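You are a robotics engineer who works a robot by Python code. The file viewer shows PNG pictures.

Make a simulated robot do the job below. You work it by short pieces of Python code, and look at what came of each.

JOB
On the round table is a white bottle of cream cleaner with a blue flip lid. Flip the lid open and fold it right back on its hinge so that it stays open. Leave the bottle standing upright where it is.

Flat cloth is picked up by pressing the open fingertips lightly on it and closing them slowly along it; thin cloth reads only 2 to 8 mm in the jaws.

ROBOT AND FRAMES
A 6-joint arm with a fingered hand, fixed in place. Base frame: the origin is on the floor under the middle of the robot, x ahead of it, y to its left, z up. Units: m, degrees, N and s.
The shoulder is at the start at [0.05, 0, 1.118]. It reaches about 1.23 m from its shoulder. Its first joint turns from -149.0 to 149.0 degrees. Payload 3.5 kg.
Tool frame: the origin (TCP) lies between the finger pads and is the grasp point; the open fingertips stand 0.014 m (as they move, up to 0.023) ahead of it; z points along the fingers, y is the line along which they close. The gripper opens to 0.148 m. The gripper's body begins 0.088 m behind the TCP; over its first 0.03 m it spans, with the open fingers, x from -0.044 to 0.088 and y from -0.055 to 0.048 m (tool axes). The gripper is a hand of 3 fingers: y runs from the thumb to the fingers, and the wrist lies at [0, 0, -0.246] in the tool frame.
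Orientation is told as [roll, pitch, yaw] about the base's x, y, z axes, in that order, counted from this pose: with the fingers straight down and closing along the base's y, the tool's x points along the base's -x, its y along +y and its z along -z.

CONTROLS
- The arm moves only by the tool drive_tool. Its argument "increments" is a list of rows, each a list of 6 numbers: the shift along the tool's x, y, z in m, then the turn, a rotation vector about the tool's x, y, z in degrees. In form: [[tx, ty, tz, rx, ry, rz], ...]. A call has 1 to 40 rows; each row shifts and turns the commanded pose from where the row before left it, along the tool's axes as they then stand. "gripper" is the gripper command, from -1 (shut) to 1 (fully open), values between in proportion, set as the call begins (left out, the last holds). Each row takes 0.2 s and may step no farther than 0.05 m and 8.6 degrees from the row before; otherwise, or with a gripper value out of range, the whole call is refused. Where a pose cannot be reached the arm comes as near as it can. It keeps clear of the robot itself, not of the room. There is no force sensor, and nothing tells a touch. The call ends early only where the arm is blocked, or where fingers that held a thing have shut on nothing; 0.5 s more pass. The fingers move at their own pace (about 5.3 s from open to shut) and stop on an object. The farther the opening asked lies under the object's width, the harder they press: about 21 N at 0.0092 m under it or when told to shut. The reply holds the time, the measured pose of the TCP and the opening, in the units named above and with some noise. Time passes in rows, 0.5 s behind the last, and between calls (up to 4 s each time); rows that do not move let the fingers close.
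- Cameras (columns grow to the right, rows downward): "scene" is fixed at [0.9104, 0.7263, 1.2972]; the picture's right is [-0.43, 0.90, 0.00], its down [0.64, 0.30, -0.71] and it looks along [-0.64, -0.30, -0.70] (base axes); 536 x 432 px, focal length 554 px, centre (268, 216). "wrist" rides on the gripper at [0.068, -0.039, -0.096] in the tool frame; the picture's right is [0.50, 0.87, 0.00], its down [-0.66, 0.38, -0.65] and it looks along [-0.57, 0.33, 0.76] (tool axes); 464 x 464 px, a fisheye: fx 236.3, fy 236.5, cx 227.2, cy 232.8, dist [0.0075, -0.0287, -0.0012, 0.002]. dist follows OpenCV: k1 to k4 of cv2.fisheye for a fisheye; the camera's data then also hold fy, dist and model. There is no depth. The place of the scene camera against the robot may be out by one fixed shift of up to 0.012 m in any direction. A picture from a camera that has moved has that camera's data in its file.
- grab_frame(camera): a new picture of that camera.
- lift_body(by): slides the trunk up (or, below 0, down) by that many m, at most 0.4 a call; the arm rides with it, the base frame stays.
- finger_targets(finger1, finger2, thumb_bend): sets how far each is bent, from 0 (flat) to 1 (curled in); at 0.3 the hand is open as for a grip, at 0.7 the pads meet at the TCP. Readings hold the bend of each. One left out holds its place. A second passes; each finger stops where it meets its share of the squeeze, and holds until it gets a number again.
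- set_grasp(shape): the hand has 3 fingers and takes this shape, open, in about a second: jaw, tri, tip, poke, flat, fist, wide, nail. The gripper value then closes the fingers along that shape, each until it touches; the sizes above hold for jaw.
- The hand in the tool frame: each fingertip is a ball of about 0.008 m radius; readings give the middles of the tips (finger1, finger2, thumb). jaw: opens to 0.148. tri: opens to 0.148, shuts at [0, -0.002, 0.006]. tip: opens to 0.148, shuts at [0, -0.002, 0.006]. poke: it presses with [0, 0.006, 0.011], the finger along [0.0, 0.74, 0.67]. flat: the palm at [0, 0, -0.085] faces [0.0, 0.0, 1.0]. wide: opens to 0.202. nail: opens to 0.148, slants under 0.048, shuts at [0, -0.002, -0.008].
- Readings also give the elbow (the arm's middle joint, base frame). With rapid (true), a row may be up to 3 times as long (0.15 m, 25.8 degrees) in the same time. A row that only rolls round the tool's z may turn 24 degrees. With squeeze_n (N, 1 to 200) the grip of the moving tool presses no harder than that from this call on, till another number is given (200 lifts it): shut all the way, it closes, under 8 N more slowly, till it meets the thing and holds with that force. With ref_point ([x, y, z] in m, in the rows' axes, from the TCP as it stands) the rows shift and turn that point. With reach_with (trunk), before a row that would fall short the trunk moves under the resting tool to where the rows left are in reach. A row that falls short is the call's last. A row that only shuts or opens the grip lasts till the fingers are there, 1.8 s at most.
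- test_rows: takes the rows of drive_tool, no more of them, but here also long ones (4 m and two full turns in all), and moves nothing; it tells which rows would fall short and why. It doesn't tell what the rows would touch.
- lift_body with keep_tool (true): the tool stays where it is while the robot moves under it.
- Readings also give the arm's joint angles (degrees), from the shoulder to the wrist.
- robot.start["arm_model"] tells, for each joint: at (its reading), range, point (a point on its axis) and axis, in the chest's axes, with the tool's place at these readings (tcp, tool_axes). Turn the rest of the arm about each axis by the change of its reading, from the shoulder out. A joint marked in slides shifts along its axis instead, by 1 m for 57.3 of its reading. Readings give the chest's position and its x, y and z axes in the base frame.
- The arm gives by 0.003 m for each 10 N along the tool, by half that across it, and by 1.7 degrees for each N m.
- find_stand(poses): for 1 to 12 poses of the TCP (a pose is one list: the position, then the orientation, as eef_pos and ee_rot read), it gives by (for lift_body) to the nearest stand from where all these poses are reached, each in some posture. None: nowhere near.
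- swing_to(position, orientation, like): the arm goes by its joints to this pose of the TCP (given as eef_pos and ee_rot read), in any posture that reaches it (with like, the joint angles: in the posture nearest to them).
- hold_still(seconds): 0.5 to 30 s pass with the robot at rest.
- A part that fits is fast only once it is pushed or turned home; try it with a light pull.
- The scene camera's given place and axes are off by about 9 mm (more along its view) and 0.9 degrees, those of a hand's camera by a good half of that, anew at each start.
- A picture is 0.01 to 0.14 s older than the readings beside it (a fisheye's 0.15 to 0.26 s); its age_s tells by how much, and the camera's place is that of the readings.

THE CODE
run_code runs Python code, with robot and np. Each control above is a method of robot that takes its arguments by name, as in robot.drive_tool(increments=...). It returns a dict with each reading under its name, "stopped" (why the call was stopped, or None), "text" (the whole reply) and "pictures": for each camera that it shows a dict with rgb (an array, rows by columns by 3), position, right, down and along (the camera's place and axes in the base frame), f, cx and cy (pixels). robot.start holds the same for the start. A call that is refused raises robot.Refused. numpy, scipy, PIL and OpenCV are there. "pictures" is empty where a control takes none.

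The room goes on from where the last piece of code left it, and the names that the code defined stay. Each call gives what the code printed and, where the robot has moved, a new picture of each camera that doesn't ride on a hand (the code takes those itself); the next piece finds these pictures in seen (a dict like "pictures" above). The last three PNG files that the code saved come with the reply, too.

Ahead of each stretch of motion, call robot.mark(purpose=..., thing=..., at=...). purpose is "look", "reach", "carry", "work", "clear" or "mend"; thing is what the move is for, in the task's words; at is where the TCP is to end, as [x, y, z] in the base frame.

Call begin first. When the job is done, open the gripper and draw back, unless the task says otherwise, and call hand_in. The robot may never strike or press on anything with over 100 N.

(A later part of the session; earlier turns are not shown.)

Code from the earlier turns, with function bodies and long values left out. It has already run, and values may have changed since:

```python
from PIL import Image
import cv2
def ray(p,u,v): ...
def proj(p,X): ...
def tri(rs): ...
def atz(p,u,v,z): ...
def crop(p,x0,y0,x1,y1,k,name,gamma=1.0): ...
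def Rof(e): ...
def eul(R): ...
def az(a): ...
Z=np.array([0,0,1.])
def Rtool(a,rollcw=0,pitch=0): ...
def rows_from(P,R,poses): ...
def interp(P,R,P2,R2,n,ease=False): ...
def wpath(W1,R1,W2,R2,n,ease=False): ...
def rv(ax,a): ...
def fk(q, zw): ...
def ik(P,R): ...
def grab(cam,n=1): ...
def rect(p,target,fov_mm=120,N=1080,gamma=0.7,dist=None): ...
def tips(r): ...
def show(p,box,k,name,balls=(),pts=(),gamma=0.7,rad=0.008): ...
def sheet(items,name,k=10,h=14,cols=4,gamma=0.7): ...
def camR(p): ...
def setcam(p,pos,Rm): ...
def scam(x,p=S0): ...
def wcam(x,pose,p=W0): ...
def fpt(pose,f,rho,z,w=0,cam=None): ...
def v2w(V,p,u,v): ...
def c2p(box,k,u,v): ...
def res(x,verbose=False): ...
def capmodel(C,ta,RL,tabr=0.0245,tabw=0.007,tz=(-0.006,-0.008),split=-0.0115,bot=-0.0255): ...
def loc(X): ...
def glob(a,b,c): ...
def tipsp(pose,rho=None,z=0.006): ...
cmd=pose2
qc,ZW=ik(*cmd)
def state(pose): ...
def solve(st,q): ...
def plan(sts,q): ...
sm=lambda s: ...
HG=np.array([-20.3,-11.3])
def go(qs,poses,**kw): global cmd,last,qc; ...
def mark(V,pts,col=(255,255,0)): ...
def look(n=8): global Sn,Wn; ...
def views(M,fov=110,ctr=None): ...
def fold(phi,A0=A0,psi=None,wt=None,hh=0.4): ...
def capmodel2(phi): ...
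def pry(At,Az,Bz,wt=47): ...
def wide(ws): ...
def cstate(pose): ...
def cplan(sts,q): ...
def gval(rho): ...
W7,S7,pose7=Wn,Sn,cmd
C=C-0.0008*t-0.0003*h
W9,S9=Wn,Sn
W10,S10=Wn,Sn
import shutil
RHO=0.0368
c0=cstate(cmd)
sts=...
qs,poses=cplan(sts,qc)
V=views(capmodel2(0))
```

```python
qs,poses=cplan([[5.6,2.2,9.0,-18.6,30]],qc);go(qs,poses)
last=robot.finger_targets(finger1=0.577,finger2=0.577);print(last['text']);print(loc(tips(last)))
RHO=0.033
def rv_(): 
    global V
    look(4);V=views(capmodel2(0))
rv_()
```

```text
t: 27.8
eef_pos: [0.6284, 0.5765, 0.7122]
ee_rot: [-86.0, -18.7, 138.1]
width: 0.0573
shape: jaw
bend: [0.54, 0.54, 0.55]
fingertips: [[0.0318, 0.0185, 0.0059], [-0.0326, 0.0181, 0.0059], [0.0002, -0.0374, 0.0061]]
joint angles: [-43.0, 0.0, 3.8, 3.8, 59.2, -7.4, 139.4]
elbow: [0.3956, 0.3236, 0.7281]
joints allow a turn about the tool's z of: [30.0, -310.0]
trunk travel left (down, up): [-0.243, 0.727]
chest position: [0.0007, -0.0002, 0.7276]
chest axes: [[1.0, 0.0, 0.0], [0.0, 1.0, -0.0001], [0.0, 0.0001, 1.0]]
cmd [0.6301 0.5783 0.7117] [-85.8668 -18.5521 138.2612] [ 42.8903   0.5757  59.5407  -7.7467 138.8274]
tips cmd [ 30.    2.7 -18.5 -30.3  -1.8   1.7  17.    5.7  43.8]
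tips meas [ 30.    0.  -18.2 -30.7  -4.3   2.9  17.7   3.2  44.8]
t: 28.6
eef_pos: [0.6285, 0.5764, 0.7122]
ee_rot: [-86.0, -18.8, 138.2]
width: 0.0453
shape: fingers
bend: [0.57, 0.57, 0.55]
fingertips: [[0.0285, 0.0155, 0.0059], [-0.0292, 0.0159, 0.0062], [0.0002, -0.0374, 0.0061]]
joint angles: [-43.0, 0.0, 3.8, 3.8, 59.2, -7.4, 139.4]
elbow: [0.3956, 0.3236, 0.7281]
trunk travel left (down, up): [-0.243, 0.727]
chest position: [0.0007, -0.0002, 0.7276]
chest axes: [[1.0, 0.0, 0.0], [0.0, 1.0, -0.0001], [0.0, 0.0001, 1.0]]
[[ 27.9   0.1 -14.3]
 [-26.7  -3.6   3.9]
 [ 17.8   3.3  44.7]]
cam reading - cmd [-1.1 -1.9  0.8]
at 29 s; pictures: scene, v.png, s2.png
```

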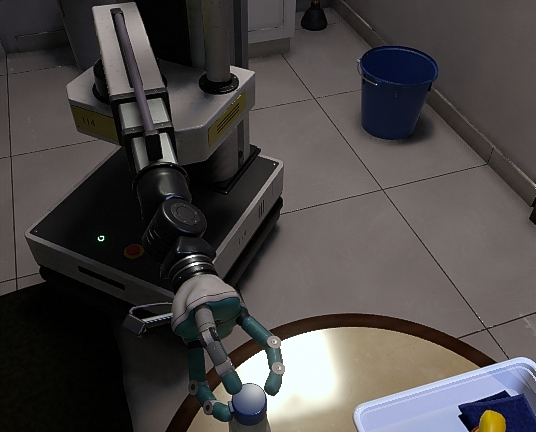

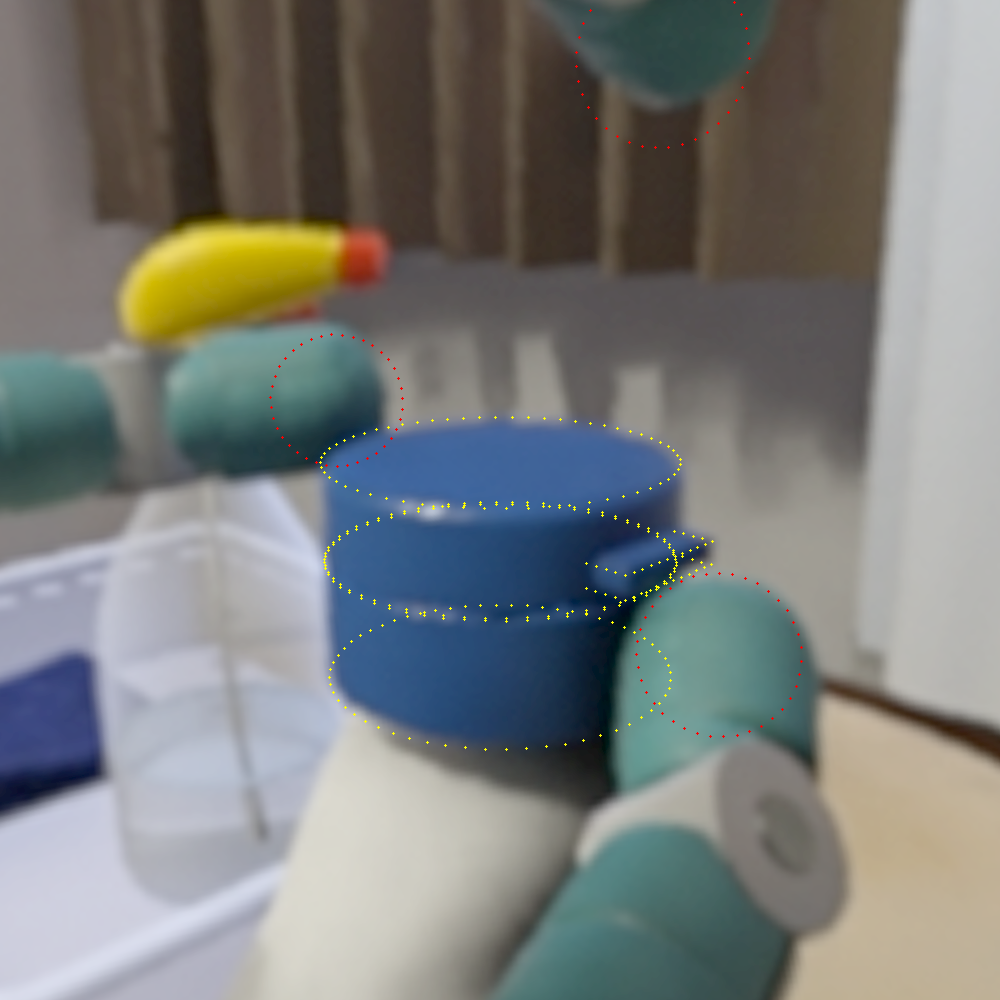

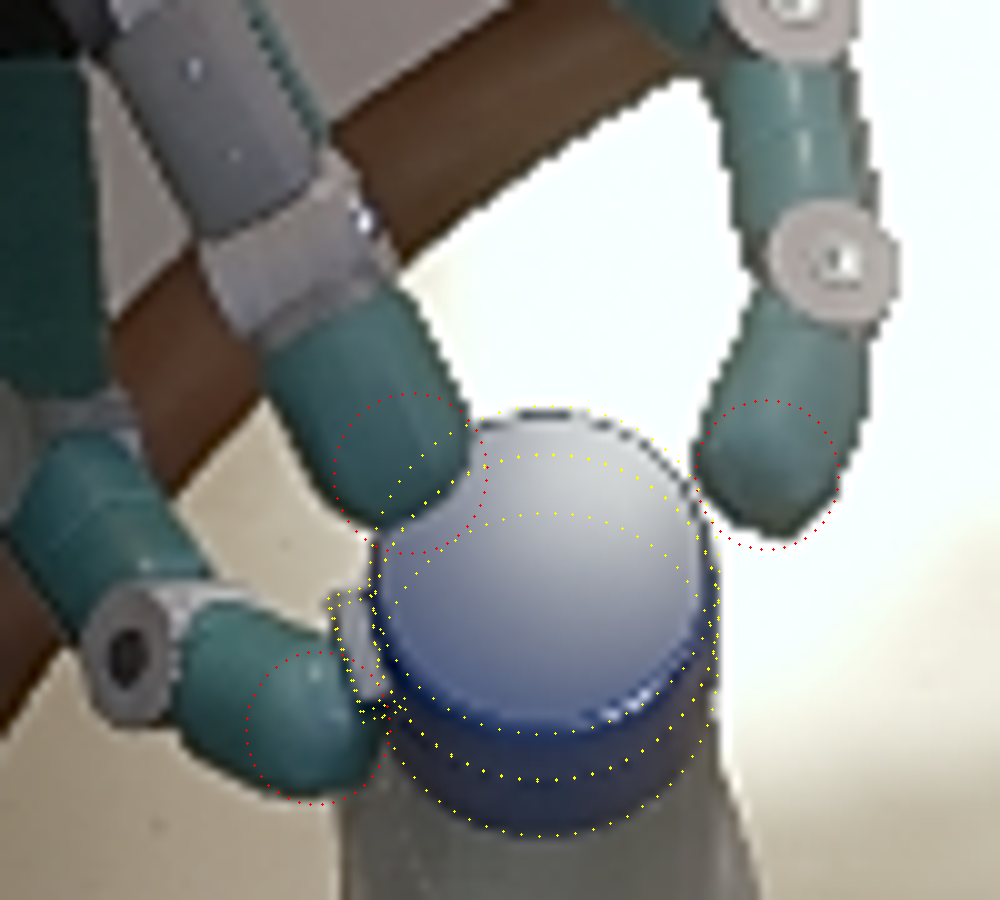

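```python
W13,S13=Wn,Sn
last=robot.finger_targets(finger1=0.605,finger2=0.605);print(last['text']);print(loc(tips(last)))
rv_()
```

```text
t: 29.6
eef_pos: [0.6284, 0.5764, 0.712]
ee_rot: [-86.0, -18.8, 138.2]
width: 0.0443
shape: fingers
bend: [0.57, 0.57, 0.55]
fingertips: [[0.0283, 0.016, 0.0067], [-0.0264, 0.0149, 0.0067], [0.0002, -0.0374, 0.0061]]
joint angles: [-43.0, 0.0, 3.8, 3.8, 59.2, -7.5, 139.4]
elbow: [0.3956, 0.3236, 0.7281]
trunk travel left (down, up): [-0.243, 0.727]
chest position: [0.0007, -0.0002, 0.7275]
chest axes: [[1.0, 0.0, -0.0001], [0.0, 1.0, -0.0002], [0.0001, 0.0002, 1.0]]
[[ 27.4   0.8 -15. ]
 [-23.9  -2.9   3.7]
 [ 17.8   3.2  44.5]]
cam reading - cmd [-1.2 -1.9  0.6]
at 30 s; pictures: scene, v.png, s2.png
```

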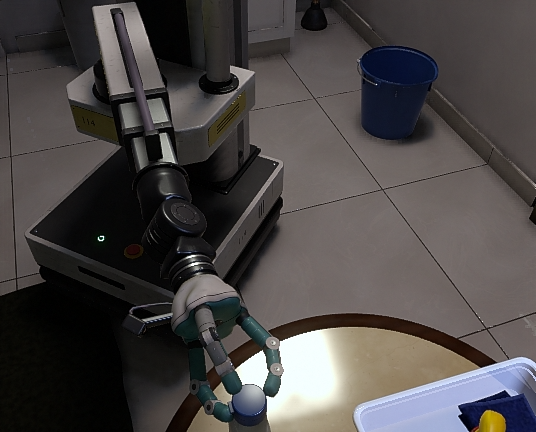

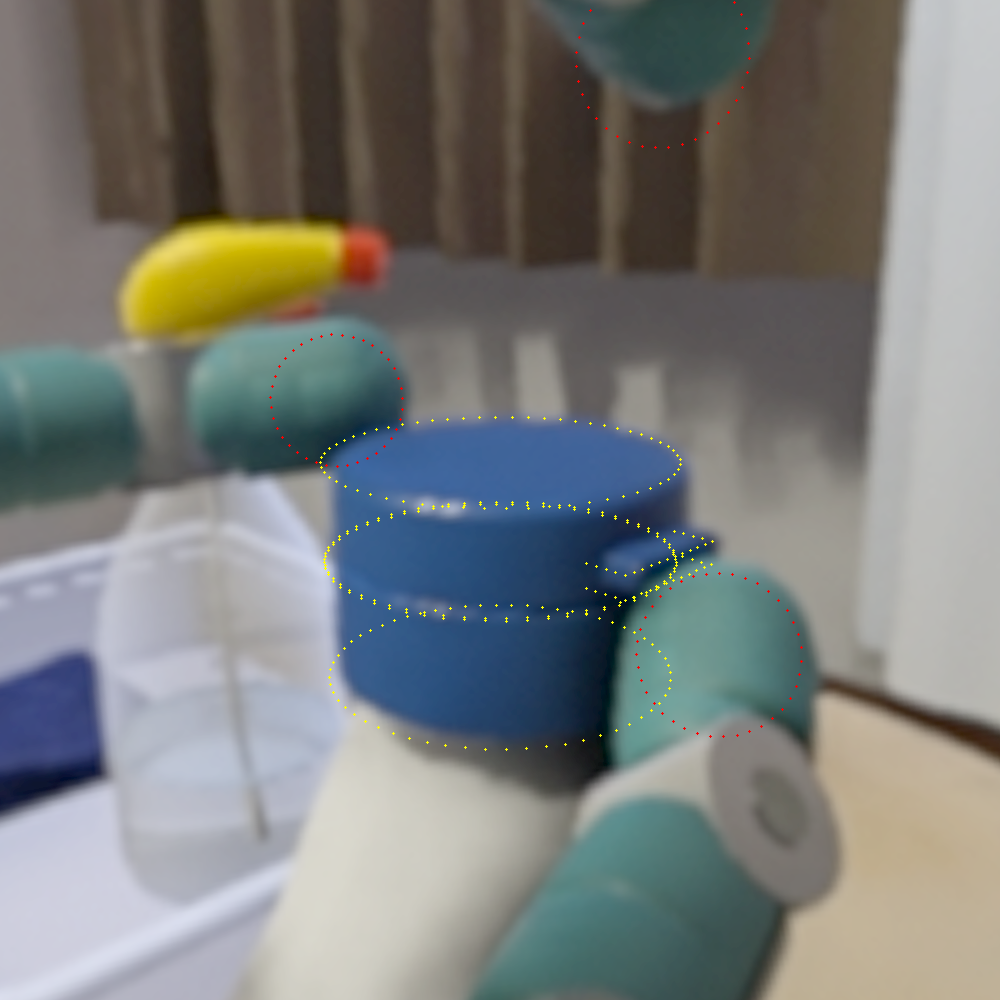

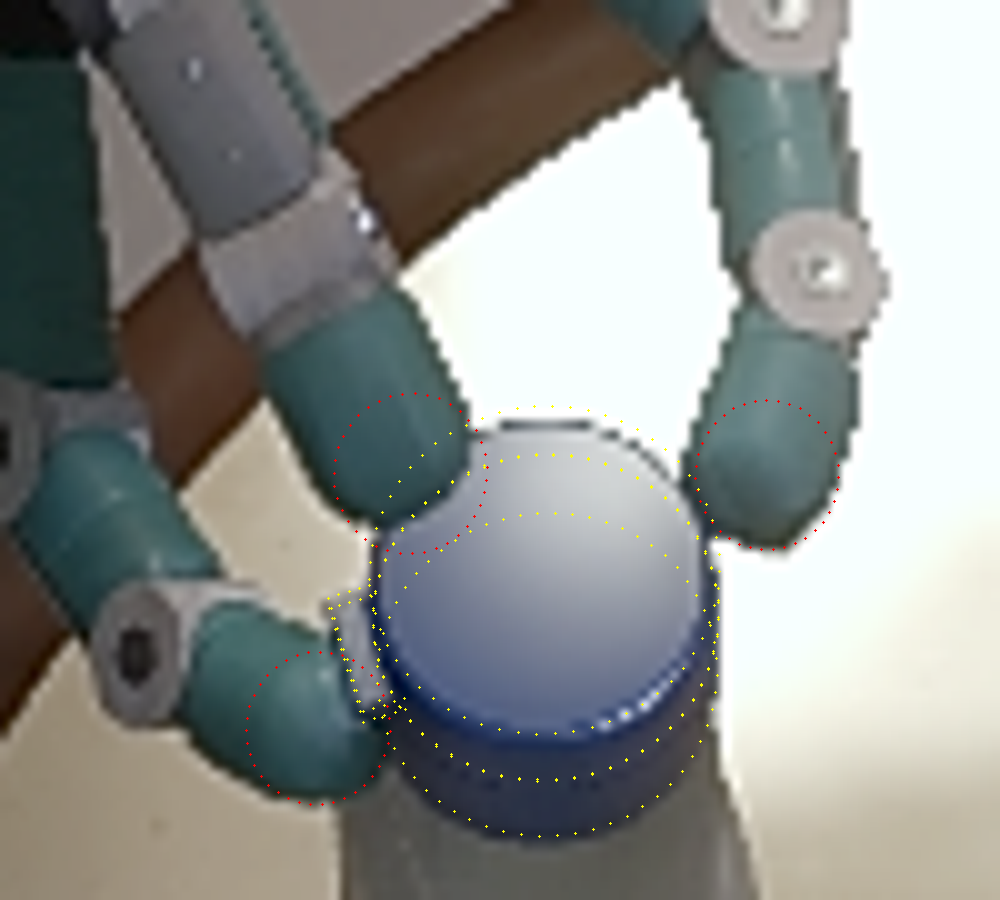

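```python
W14,S14=Wn,Sn
cP=cstate(cmd);print(cP)
def roll(phi,dz=1.3):
    a=np.radians(phi);d=cP[[0,2]]-HG
    c=HG+[d[0]*np.cos(a)-d[1]*np.sin(a),d[0]*np.sin(a)+d[1]*np.cos(a)]
    return np.array([c[0],cP[1],c[1]-dz,cP[3]+phi,np.interp(phi,[0,30,60,90,110,180],[30,15,3,-8,-15,-35])])
qs,poses=cplan([roll(1.3,0.7),roll(2.6,1.3),roll(4),roll(5.5),roll(7)],qc)
robot.mark(purpose='work',thing='blue flip lid: flip it open',at=[float(x) for x in poses[-1][0]])
go(qs,poses,squeeze_n=12);rv_();wide([W14,Wn])
```

```text
[  5.6   2.2   9.  -18.6  30. ]
t: 31.1
eef_pos: [0.6277, 0.5812, 0.7133]
ee_rot: [-86.5, -11.8, 138.5]
width: 0.047
shape: fingers
bend: [0.56, 0.59, 0.55]
fingertips: [[0.0279, 0.0181, 0.0074], [-0.0243, 0.0143, 0.0064], [0.0002, -0.0374, 0.0061]]
joint angles: [-43.4, 0.0, 3.9, 3.9, 59.6, -6.8, 132.1]
elbow: [0.3952, 0.3236, 0.7264]
joints allow a turn about the tool's z of: [40.0, -300.0]
trunk travel left (down, up): [-0.243, 0.727]
chest position: [0.0008, -0.0001, 0.7275]
chest axes: [[1.0, 0.0, -0.0001], [0.0, 1.0, -0.0003], [0.0001, 0.0003, 1.0]]
cmd [0.6283 0.5803 0.7134] [-86.3978 -11.5627 138.662 ] [ 43.2384   0.5754  60.0593  -7.0842 131.3361]
tips cmd [ 27.6   3.2 -11.2 -28.2  -1.4   0.3   9.3   4.8  43. ]
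tips meas [ 25.4   4.6 -12.8 -24.7  -0.1   1.6   9.5   5.4  47.1]
cam reading - cmd [-1.1 -0.3  0.4]
at 31 s; pictures: scene, v.png, s2.png, b.png
```

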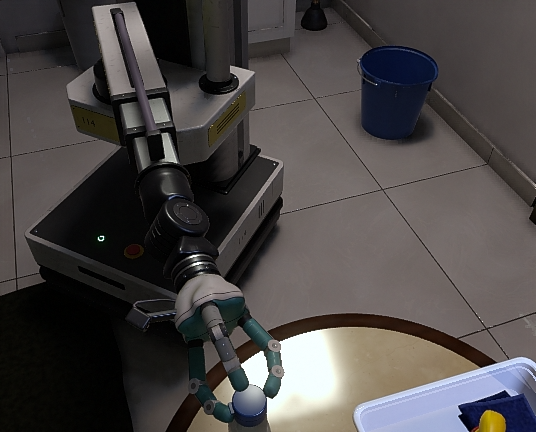

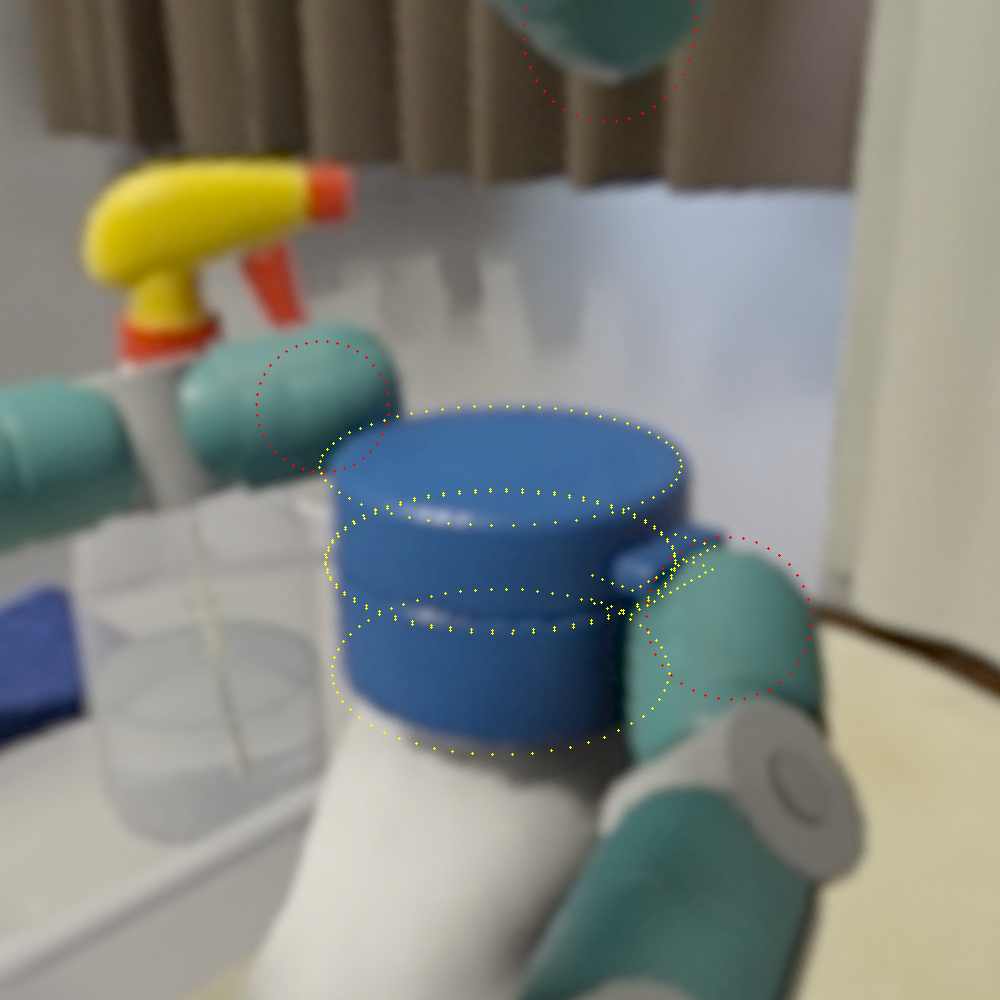

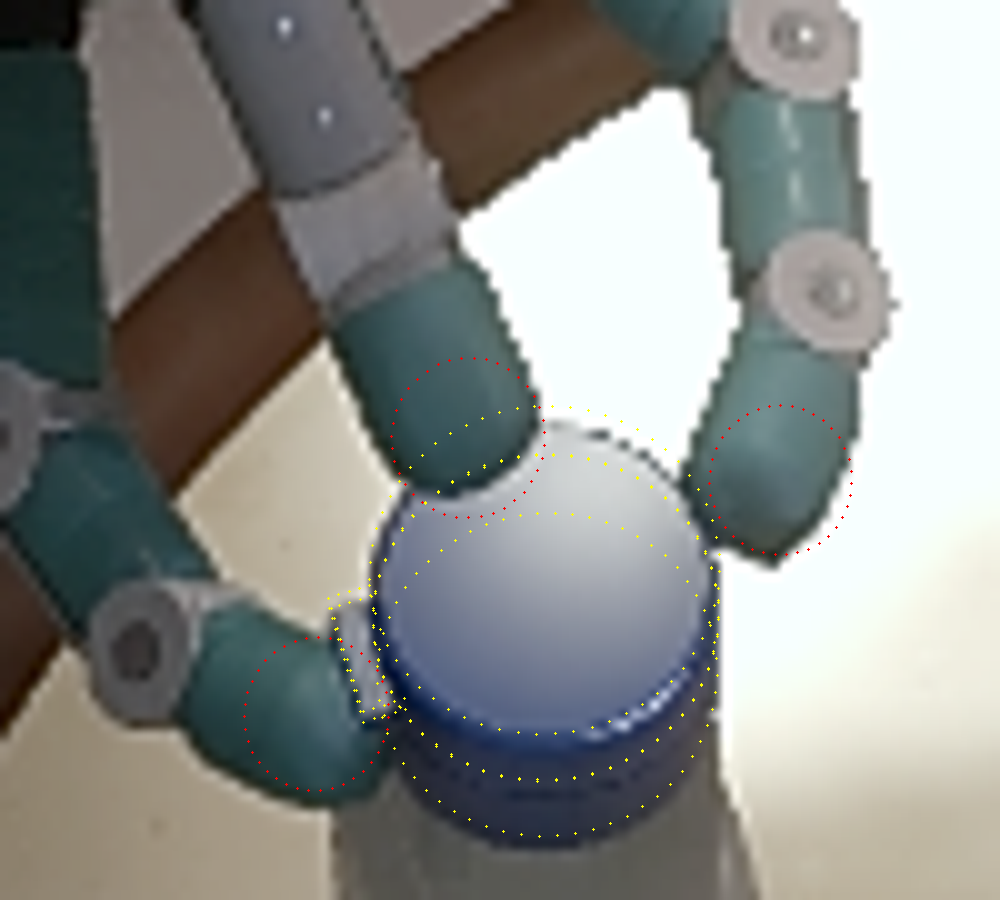

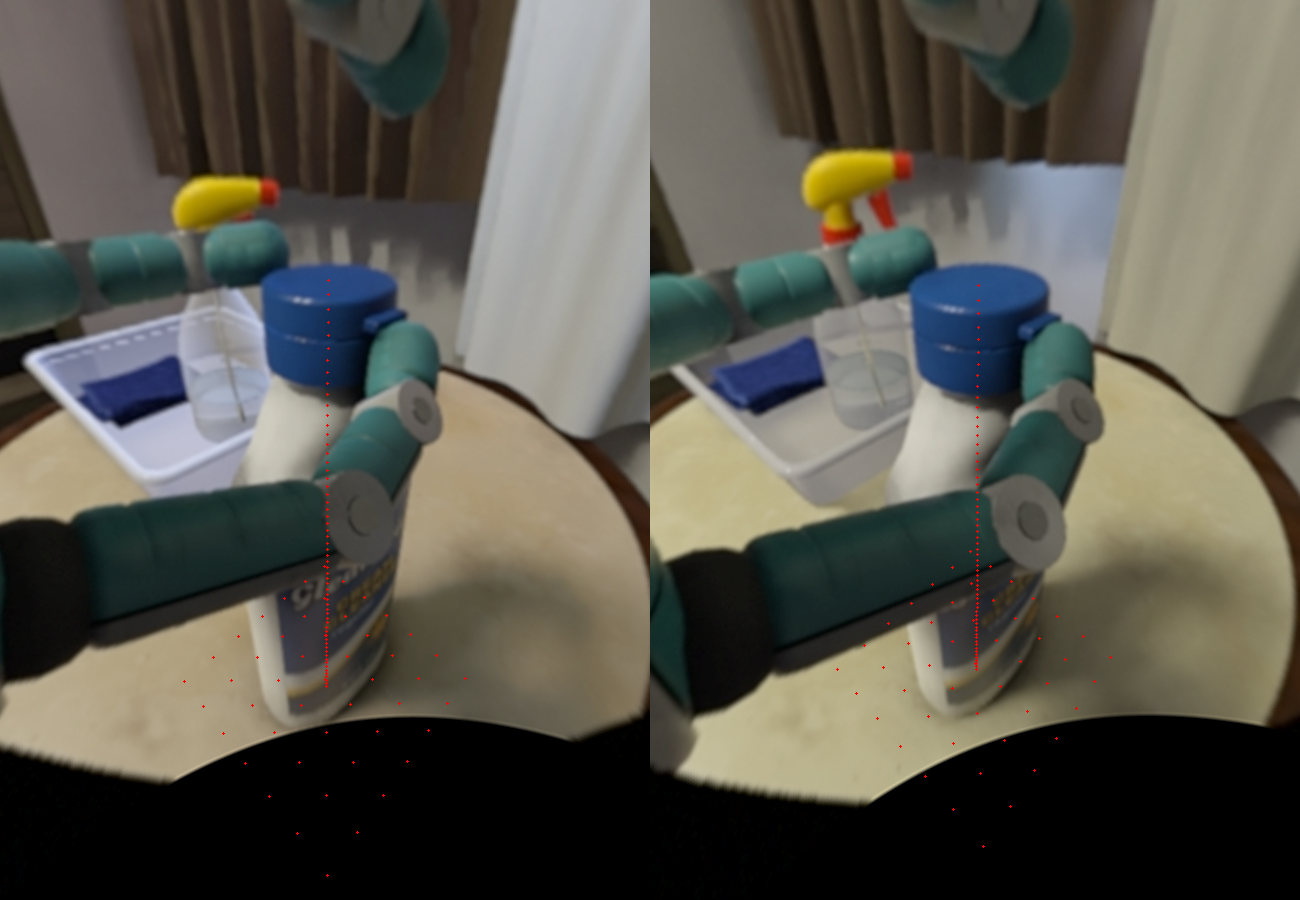

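```python
look(6);W15,S15=Wn,Sn
ims=[]
for w in (W13,W14,W15):
    im=np.array(crop(w,190,150,400,370,3,'t.png',0.7))
    for u in (231.3,): cv2.line(im,(int((u-190)*3),250),(int((u-190)*3),660),(255,0,0),1)
    for u in range(200,400,20):
        for v in range(160,370,20): cv2.circle(im,((u-190)*3,(v-150)*3),1,(255,255,0),-1)
    ims.append(im)
Image.fromarray(np.hstack(ims)).save('a.png')
Image.fromarray(rect(W15,C-0.01*Z,70,1000,gamma=0.7)['rgb']).save('v.png')
Image.fromarray(np.hstack([np.array(Image.fromarray(((s_['rgb'][375:432,220:280]/255.)**.6*255).astype(np.uint8)).resize((540,513),Image.BICUBIC)) for s_ in (S13,S14,S15)])).save('s2.png')
```

```text
cam reading - cmd [-1.1 -0.3  0.4]
at 31 s; pictures: a.png, v.png, s2.png
```

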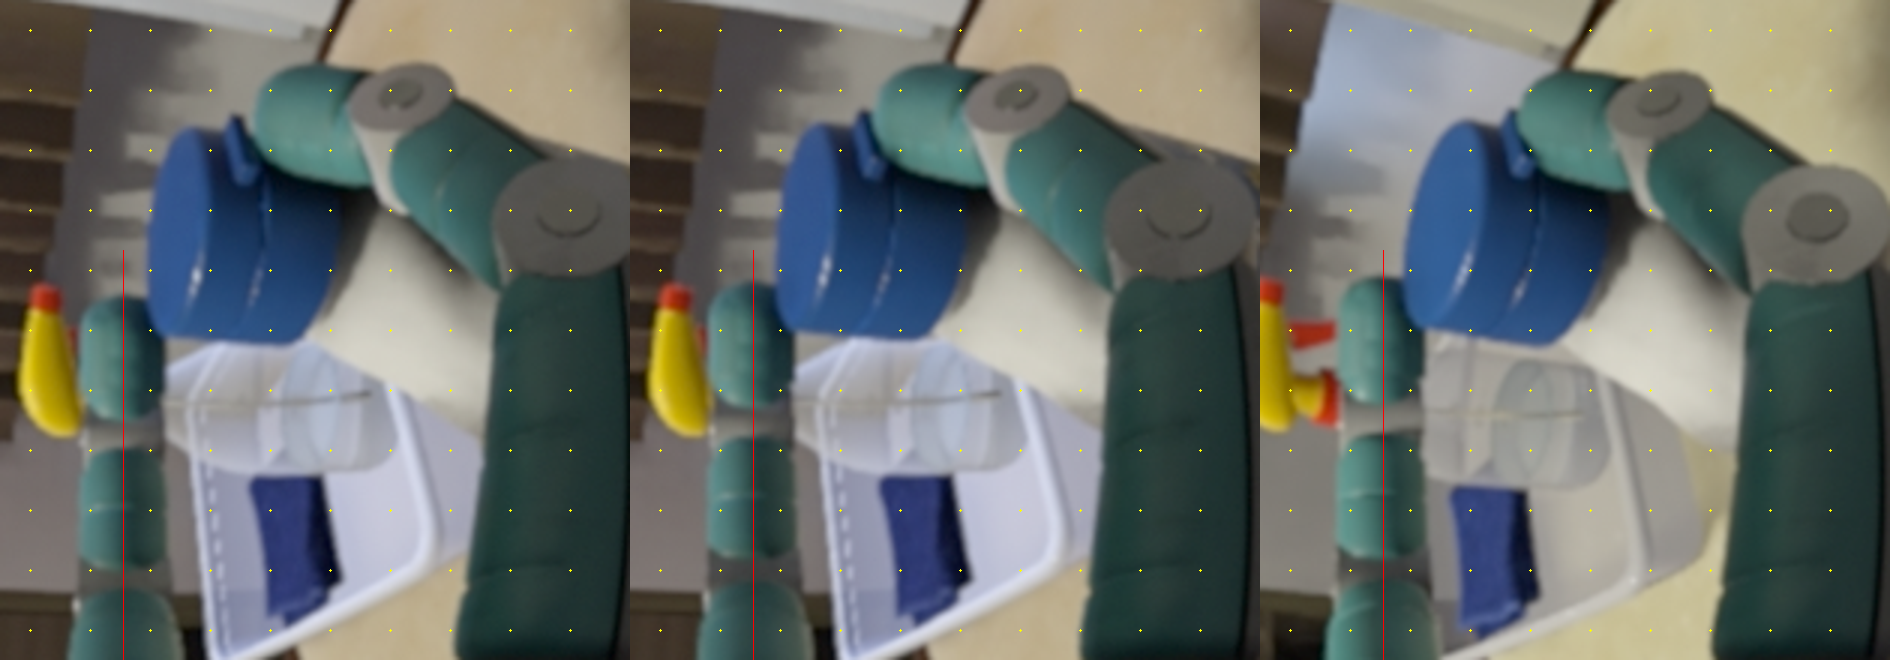

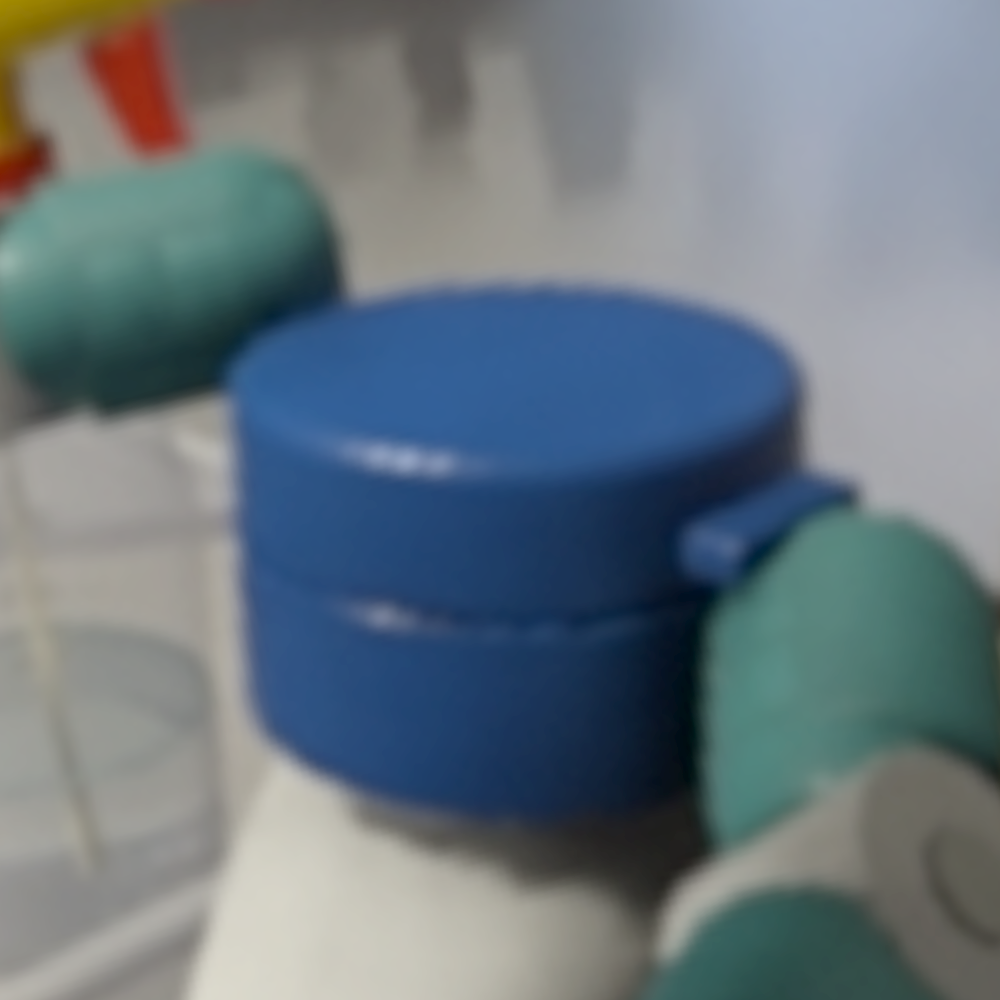

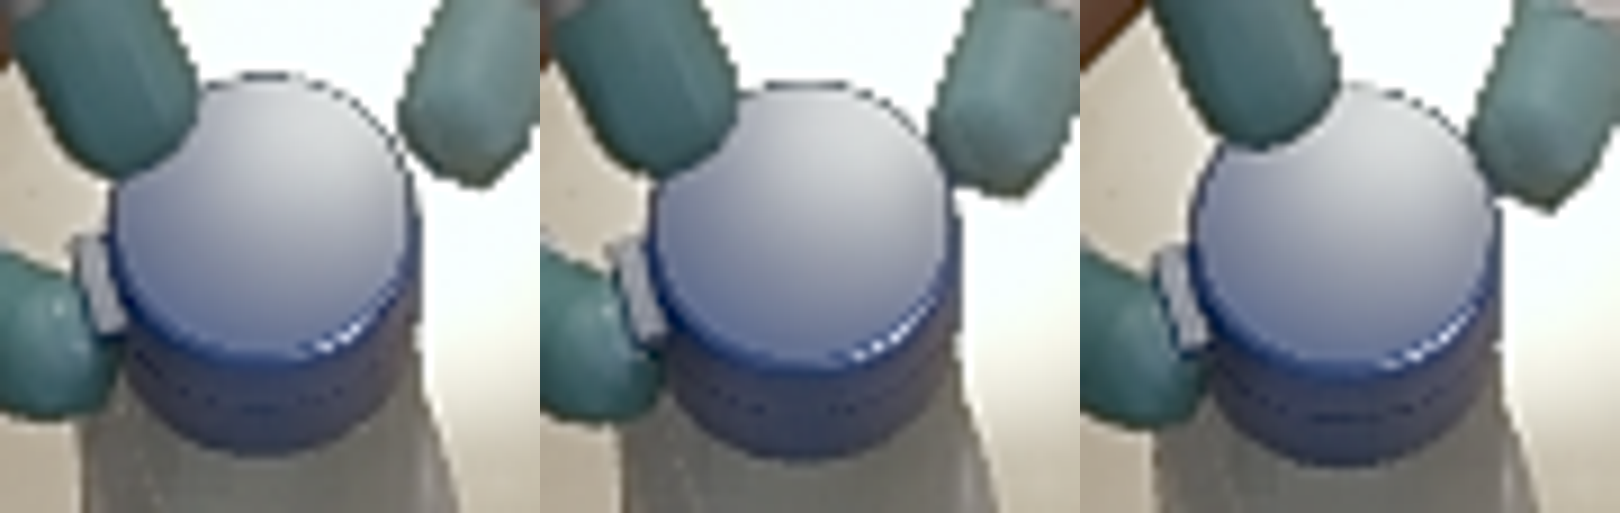

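```python
def pivot(c0,pt,ang,d=(0,0),dw=0):
    a=np.radians(ang);pt=np.array(pt,float);v=c0[[0,2]]-pt
    c=pt+[v[0]*np.cos(a)-v[1]*np.sin(a),v[0]*np.sin(a)+v[1]*np.cos(a)]+np.array(d)
    return np.array([c[0],c0[1],c[1],c0[3]+ang,c0[4]+dw])
c0=cstate(cmd)
sts=[pivot(c0,(27,-14),a,(0,dz)) for a,dz in((0.6,-0.7),(1.8,-0.8),(3,-0.5),(4.2,0.2))]
qs,poses=cplan(sts,qc)
go(qs,poses,squeeze_n=20);rv_();W16,S16=Wn,Sn
def fingers(ws):
    ims=[]
    for w in ws:
        im=np.array(Image.fromarray(((w['rgb'][150:370,190:400]/255.)**.7*255).astype(np.uint8)).resize((630,660),Image.BICUBIC))
        cv2.line(im,(int((231.3-190)*3),250),(int((231.3-190)*3),660),(255,0,0),1)
        for u in range(200,400,20):
            for v in range(160,370,20): cv2.circle(im,((u-190)*3,(v-150)*3),1,(255,255,0),-1)
        ims.append(im)
    Image.fromarray(np.hstack(ims)).save('a.png')
wide([W15,W16]);fingers([W15,W16])
```

```text
t: 32.2
eef_pos: [0.6268, 0.5821, 0.7125]
ee_rot: [-86.2, -7.5, 139.4]
width: 0.0484
shape: fingers
bend: [0.54, 0.61, 0.55]
fingertips: [[0.0311, 0.0185, 0.0082], [-0.0225, 0.011, 0.005], [0.0002, -0.0374, 0.0061]]
joint angles: [-43.3, 0.0, 3.9, 3.9, 60.5, -7.6, 126.8]
elbow: [0.3942, 0.3231, 0.7259]
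joints allow a turn about the tool's z of: [40.0, -300.0]
trunk travel left (down, up): [-0.243, 0.727]
chest position: [0.0007, -0.0002, 0.7276]
chest axes: [[1.0, 0.0001, -0.0001], [-0.0001, 1.0, -0.0002], [0.0001, 0.0002, 1.0]]
cmd [0.6271 0.5815 0.7118] [-86.0667  -7.3689 139.2821] [ 43.2388   0.5757  59.1257  -7.618  128.0372]
tips cmd [ 27.4   3.5 -10.9 -29.   -1.7  -3.6   5.2   4.8  41.7]
tips meas [ 28.7   6.  -12.7 -22.9  -1.5   1.9   5.3   5.4  46.8]
cam reading - cmd [-0.7  0.2  1.2]
at 32 s; pictures: scene, s2.png, b.png, a.png
```

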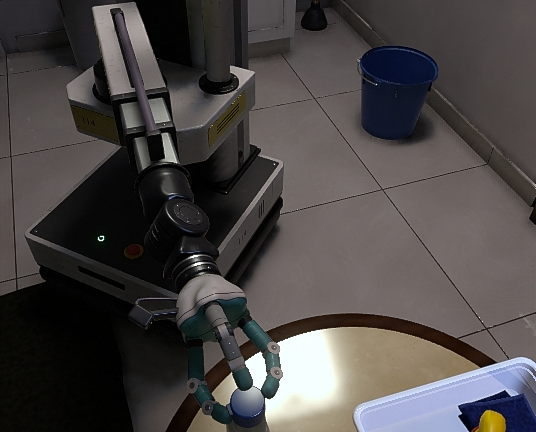

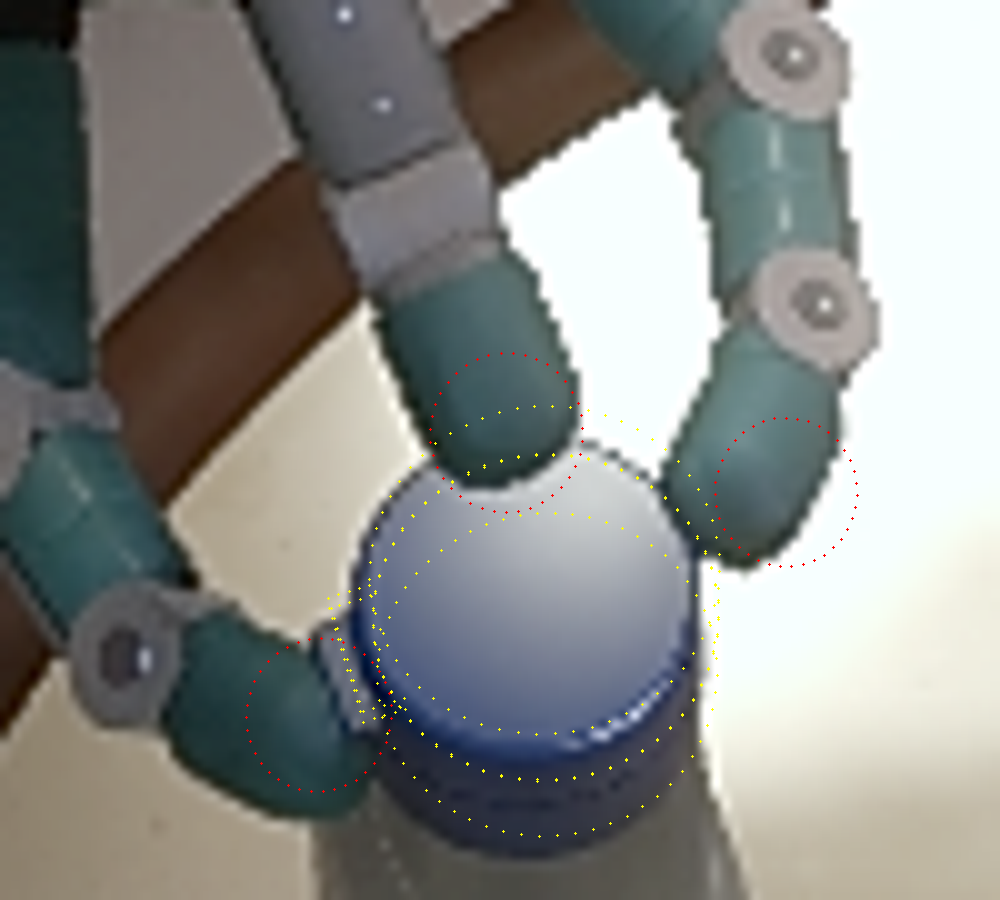

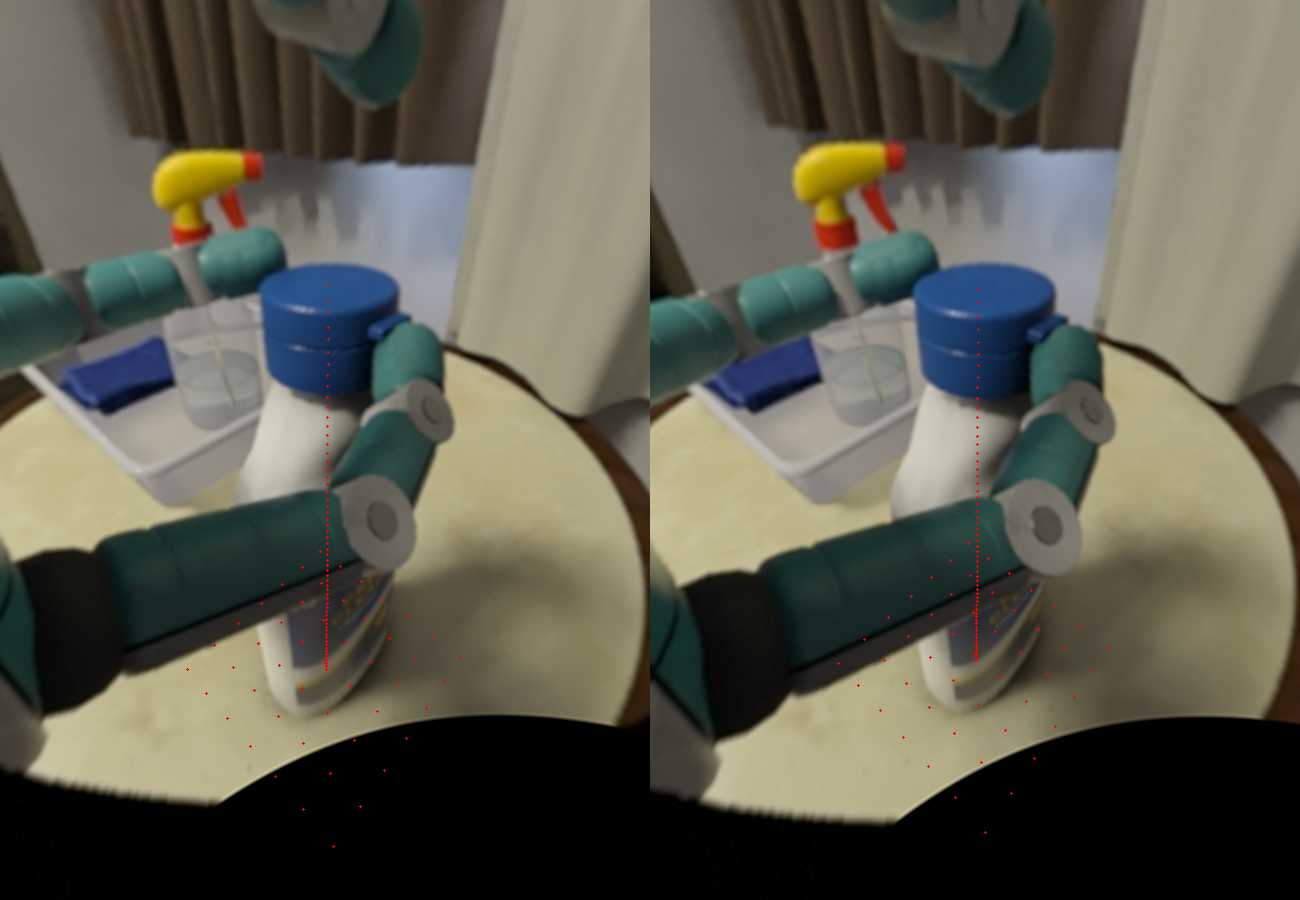

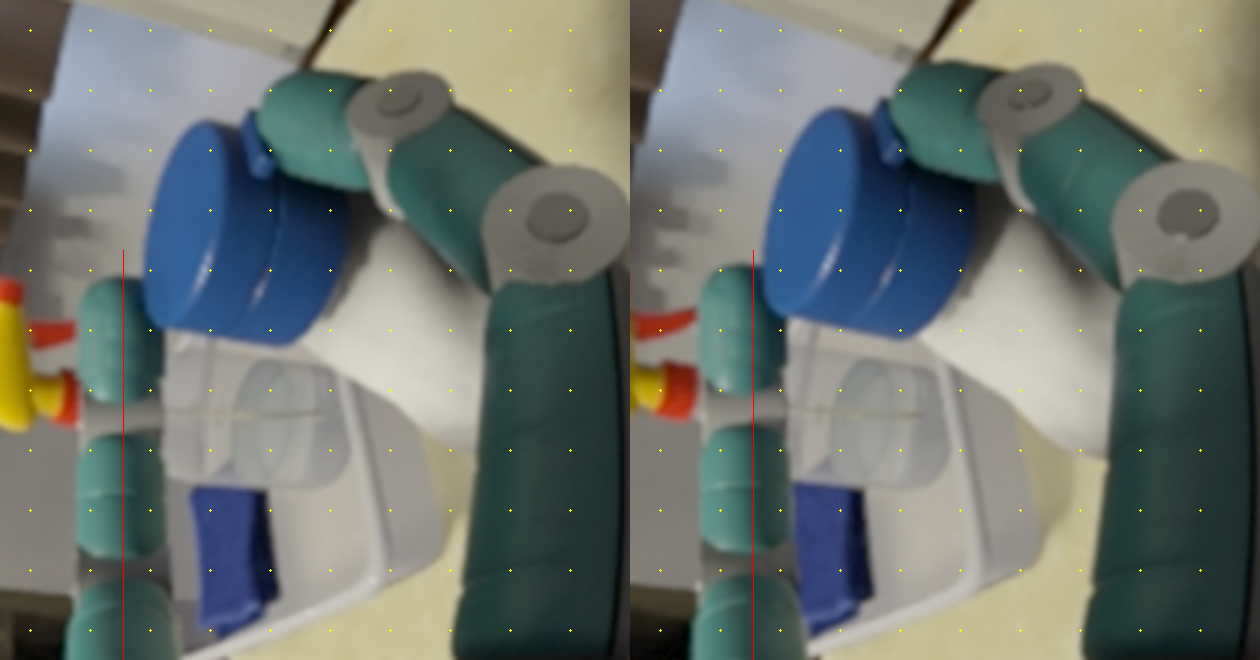

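```python
last=robot.finger_targets(finger1=0.66,finger2=0.66);print(last['text']);print(loc(tips(last)))
def rl(r):
    return [(round(float(np.array(f)@az(a))*1000,1),round(float(np.array(f)@az(a+90))*1000,1),f[2]*1000) for f,a in zip(r['fingertips'],(30,150,270))]
print(rl(last))
rv_();W17,S17=Wn,Sn
wide([W16,W17]);fingers([W16,W17])
```

```text
t: 33.3
eef_pos: [0.6269, 0.5821, 0.7125]
ee_rot: [-86.2, -7.4, 139.4]
width: 0.0484
shape: fingers
bend: [0.54, 0.6, 0.55]
fingertips: [[0.0307, 0.0186, 0.0099], [-0.0221, 0.0087, 0.0097], [0.0002, -0.0374, 0.0061]]
joint angles: [-43.3, 0.0, 3.9, 3.9, 60.6, -7.6, 126.7]
elbow: [0.3942, 0.3231, 0.7259]
trunk travel left (down, up): [-0.243, 0.727]
chest position: [0.0007, -0.0002, 0.7276]
chest axes: [[1.0, 0.0, -0.0001], [0.0, 1.0, -0.0002], [0.0001, 0.0002, 1.0]]
[[ 28.3   7.8 -12.8]
 [-22.7   3.4   3.8]
 [  5.3   5.5  46.8]]
[(35.9, 0.8, 9.9), (23.5, 3.5, 9.700000000000001), (37.4, 0.2, 6.1000000000000005)]
cam reading - cmd [-0.6  0.3  1.2]
at 33 s; pictures: scene, s2.png, b.png, a.png
```

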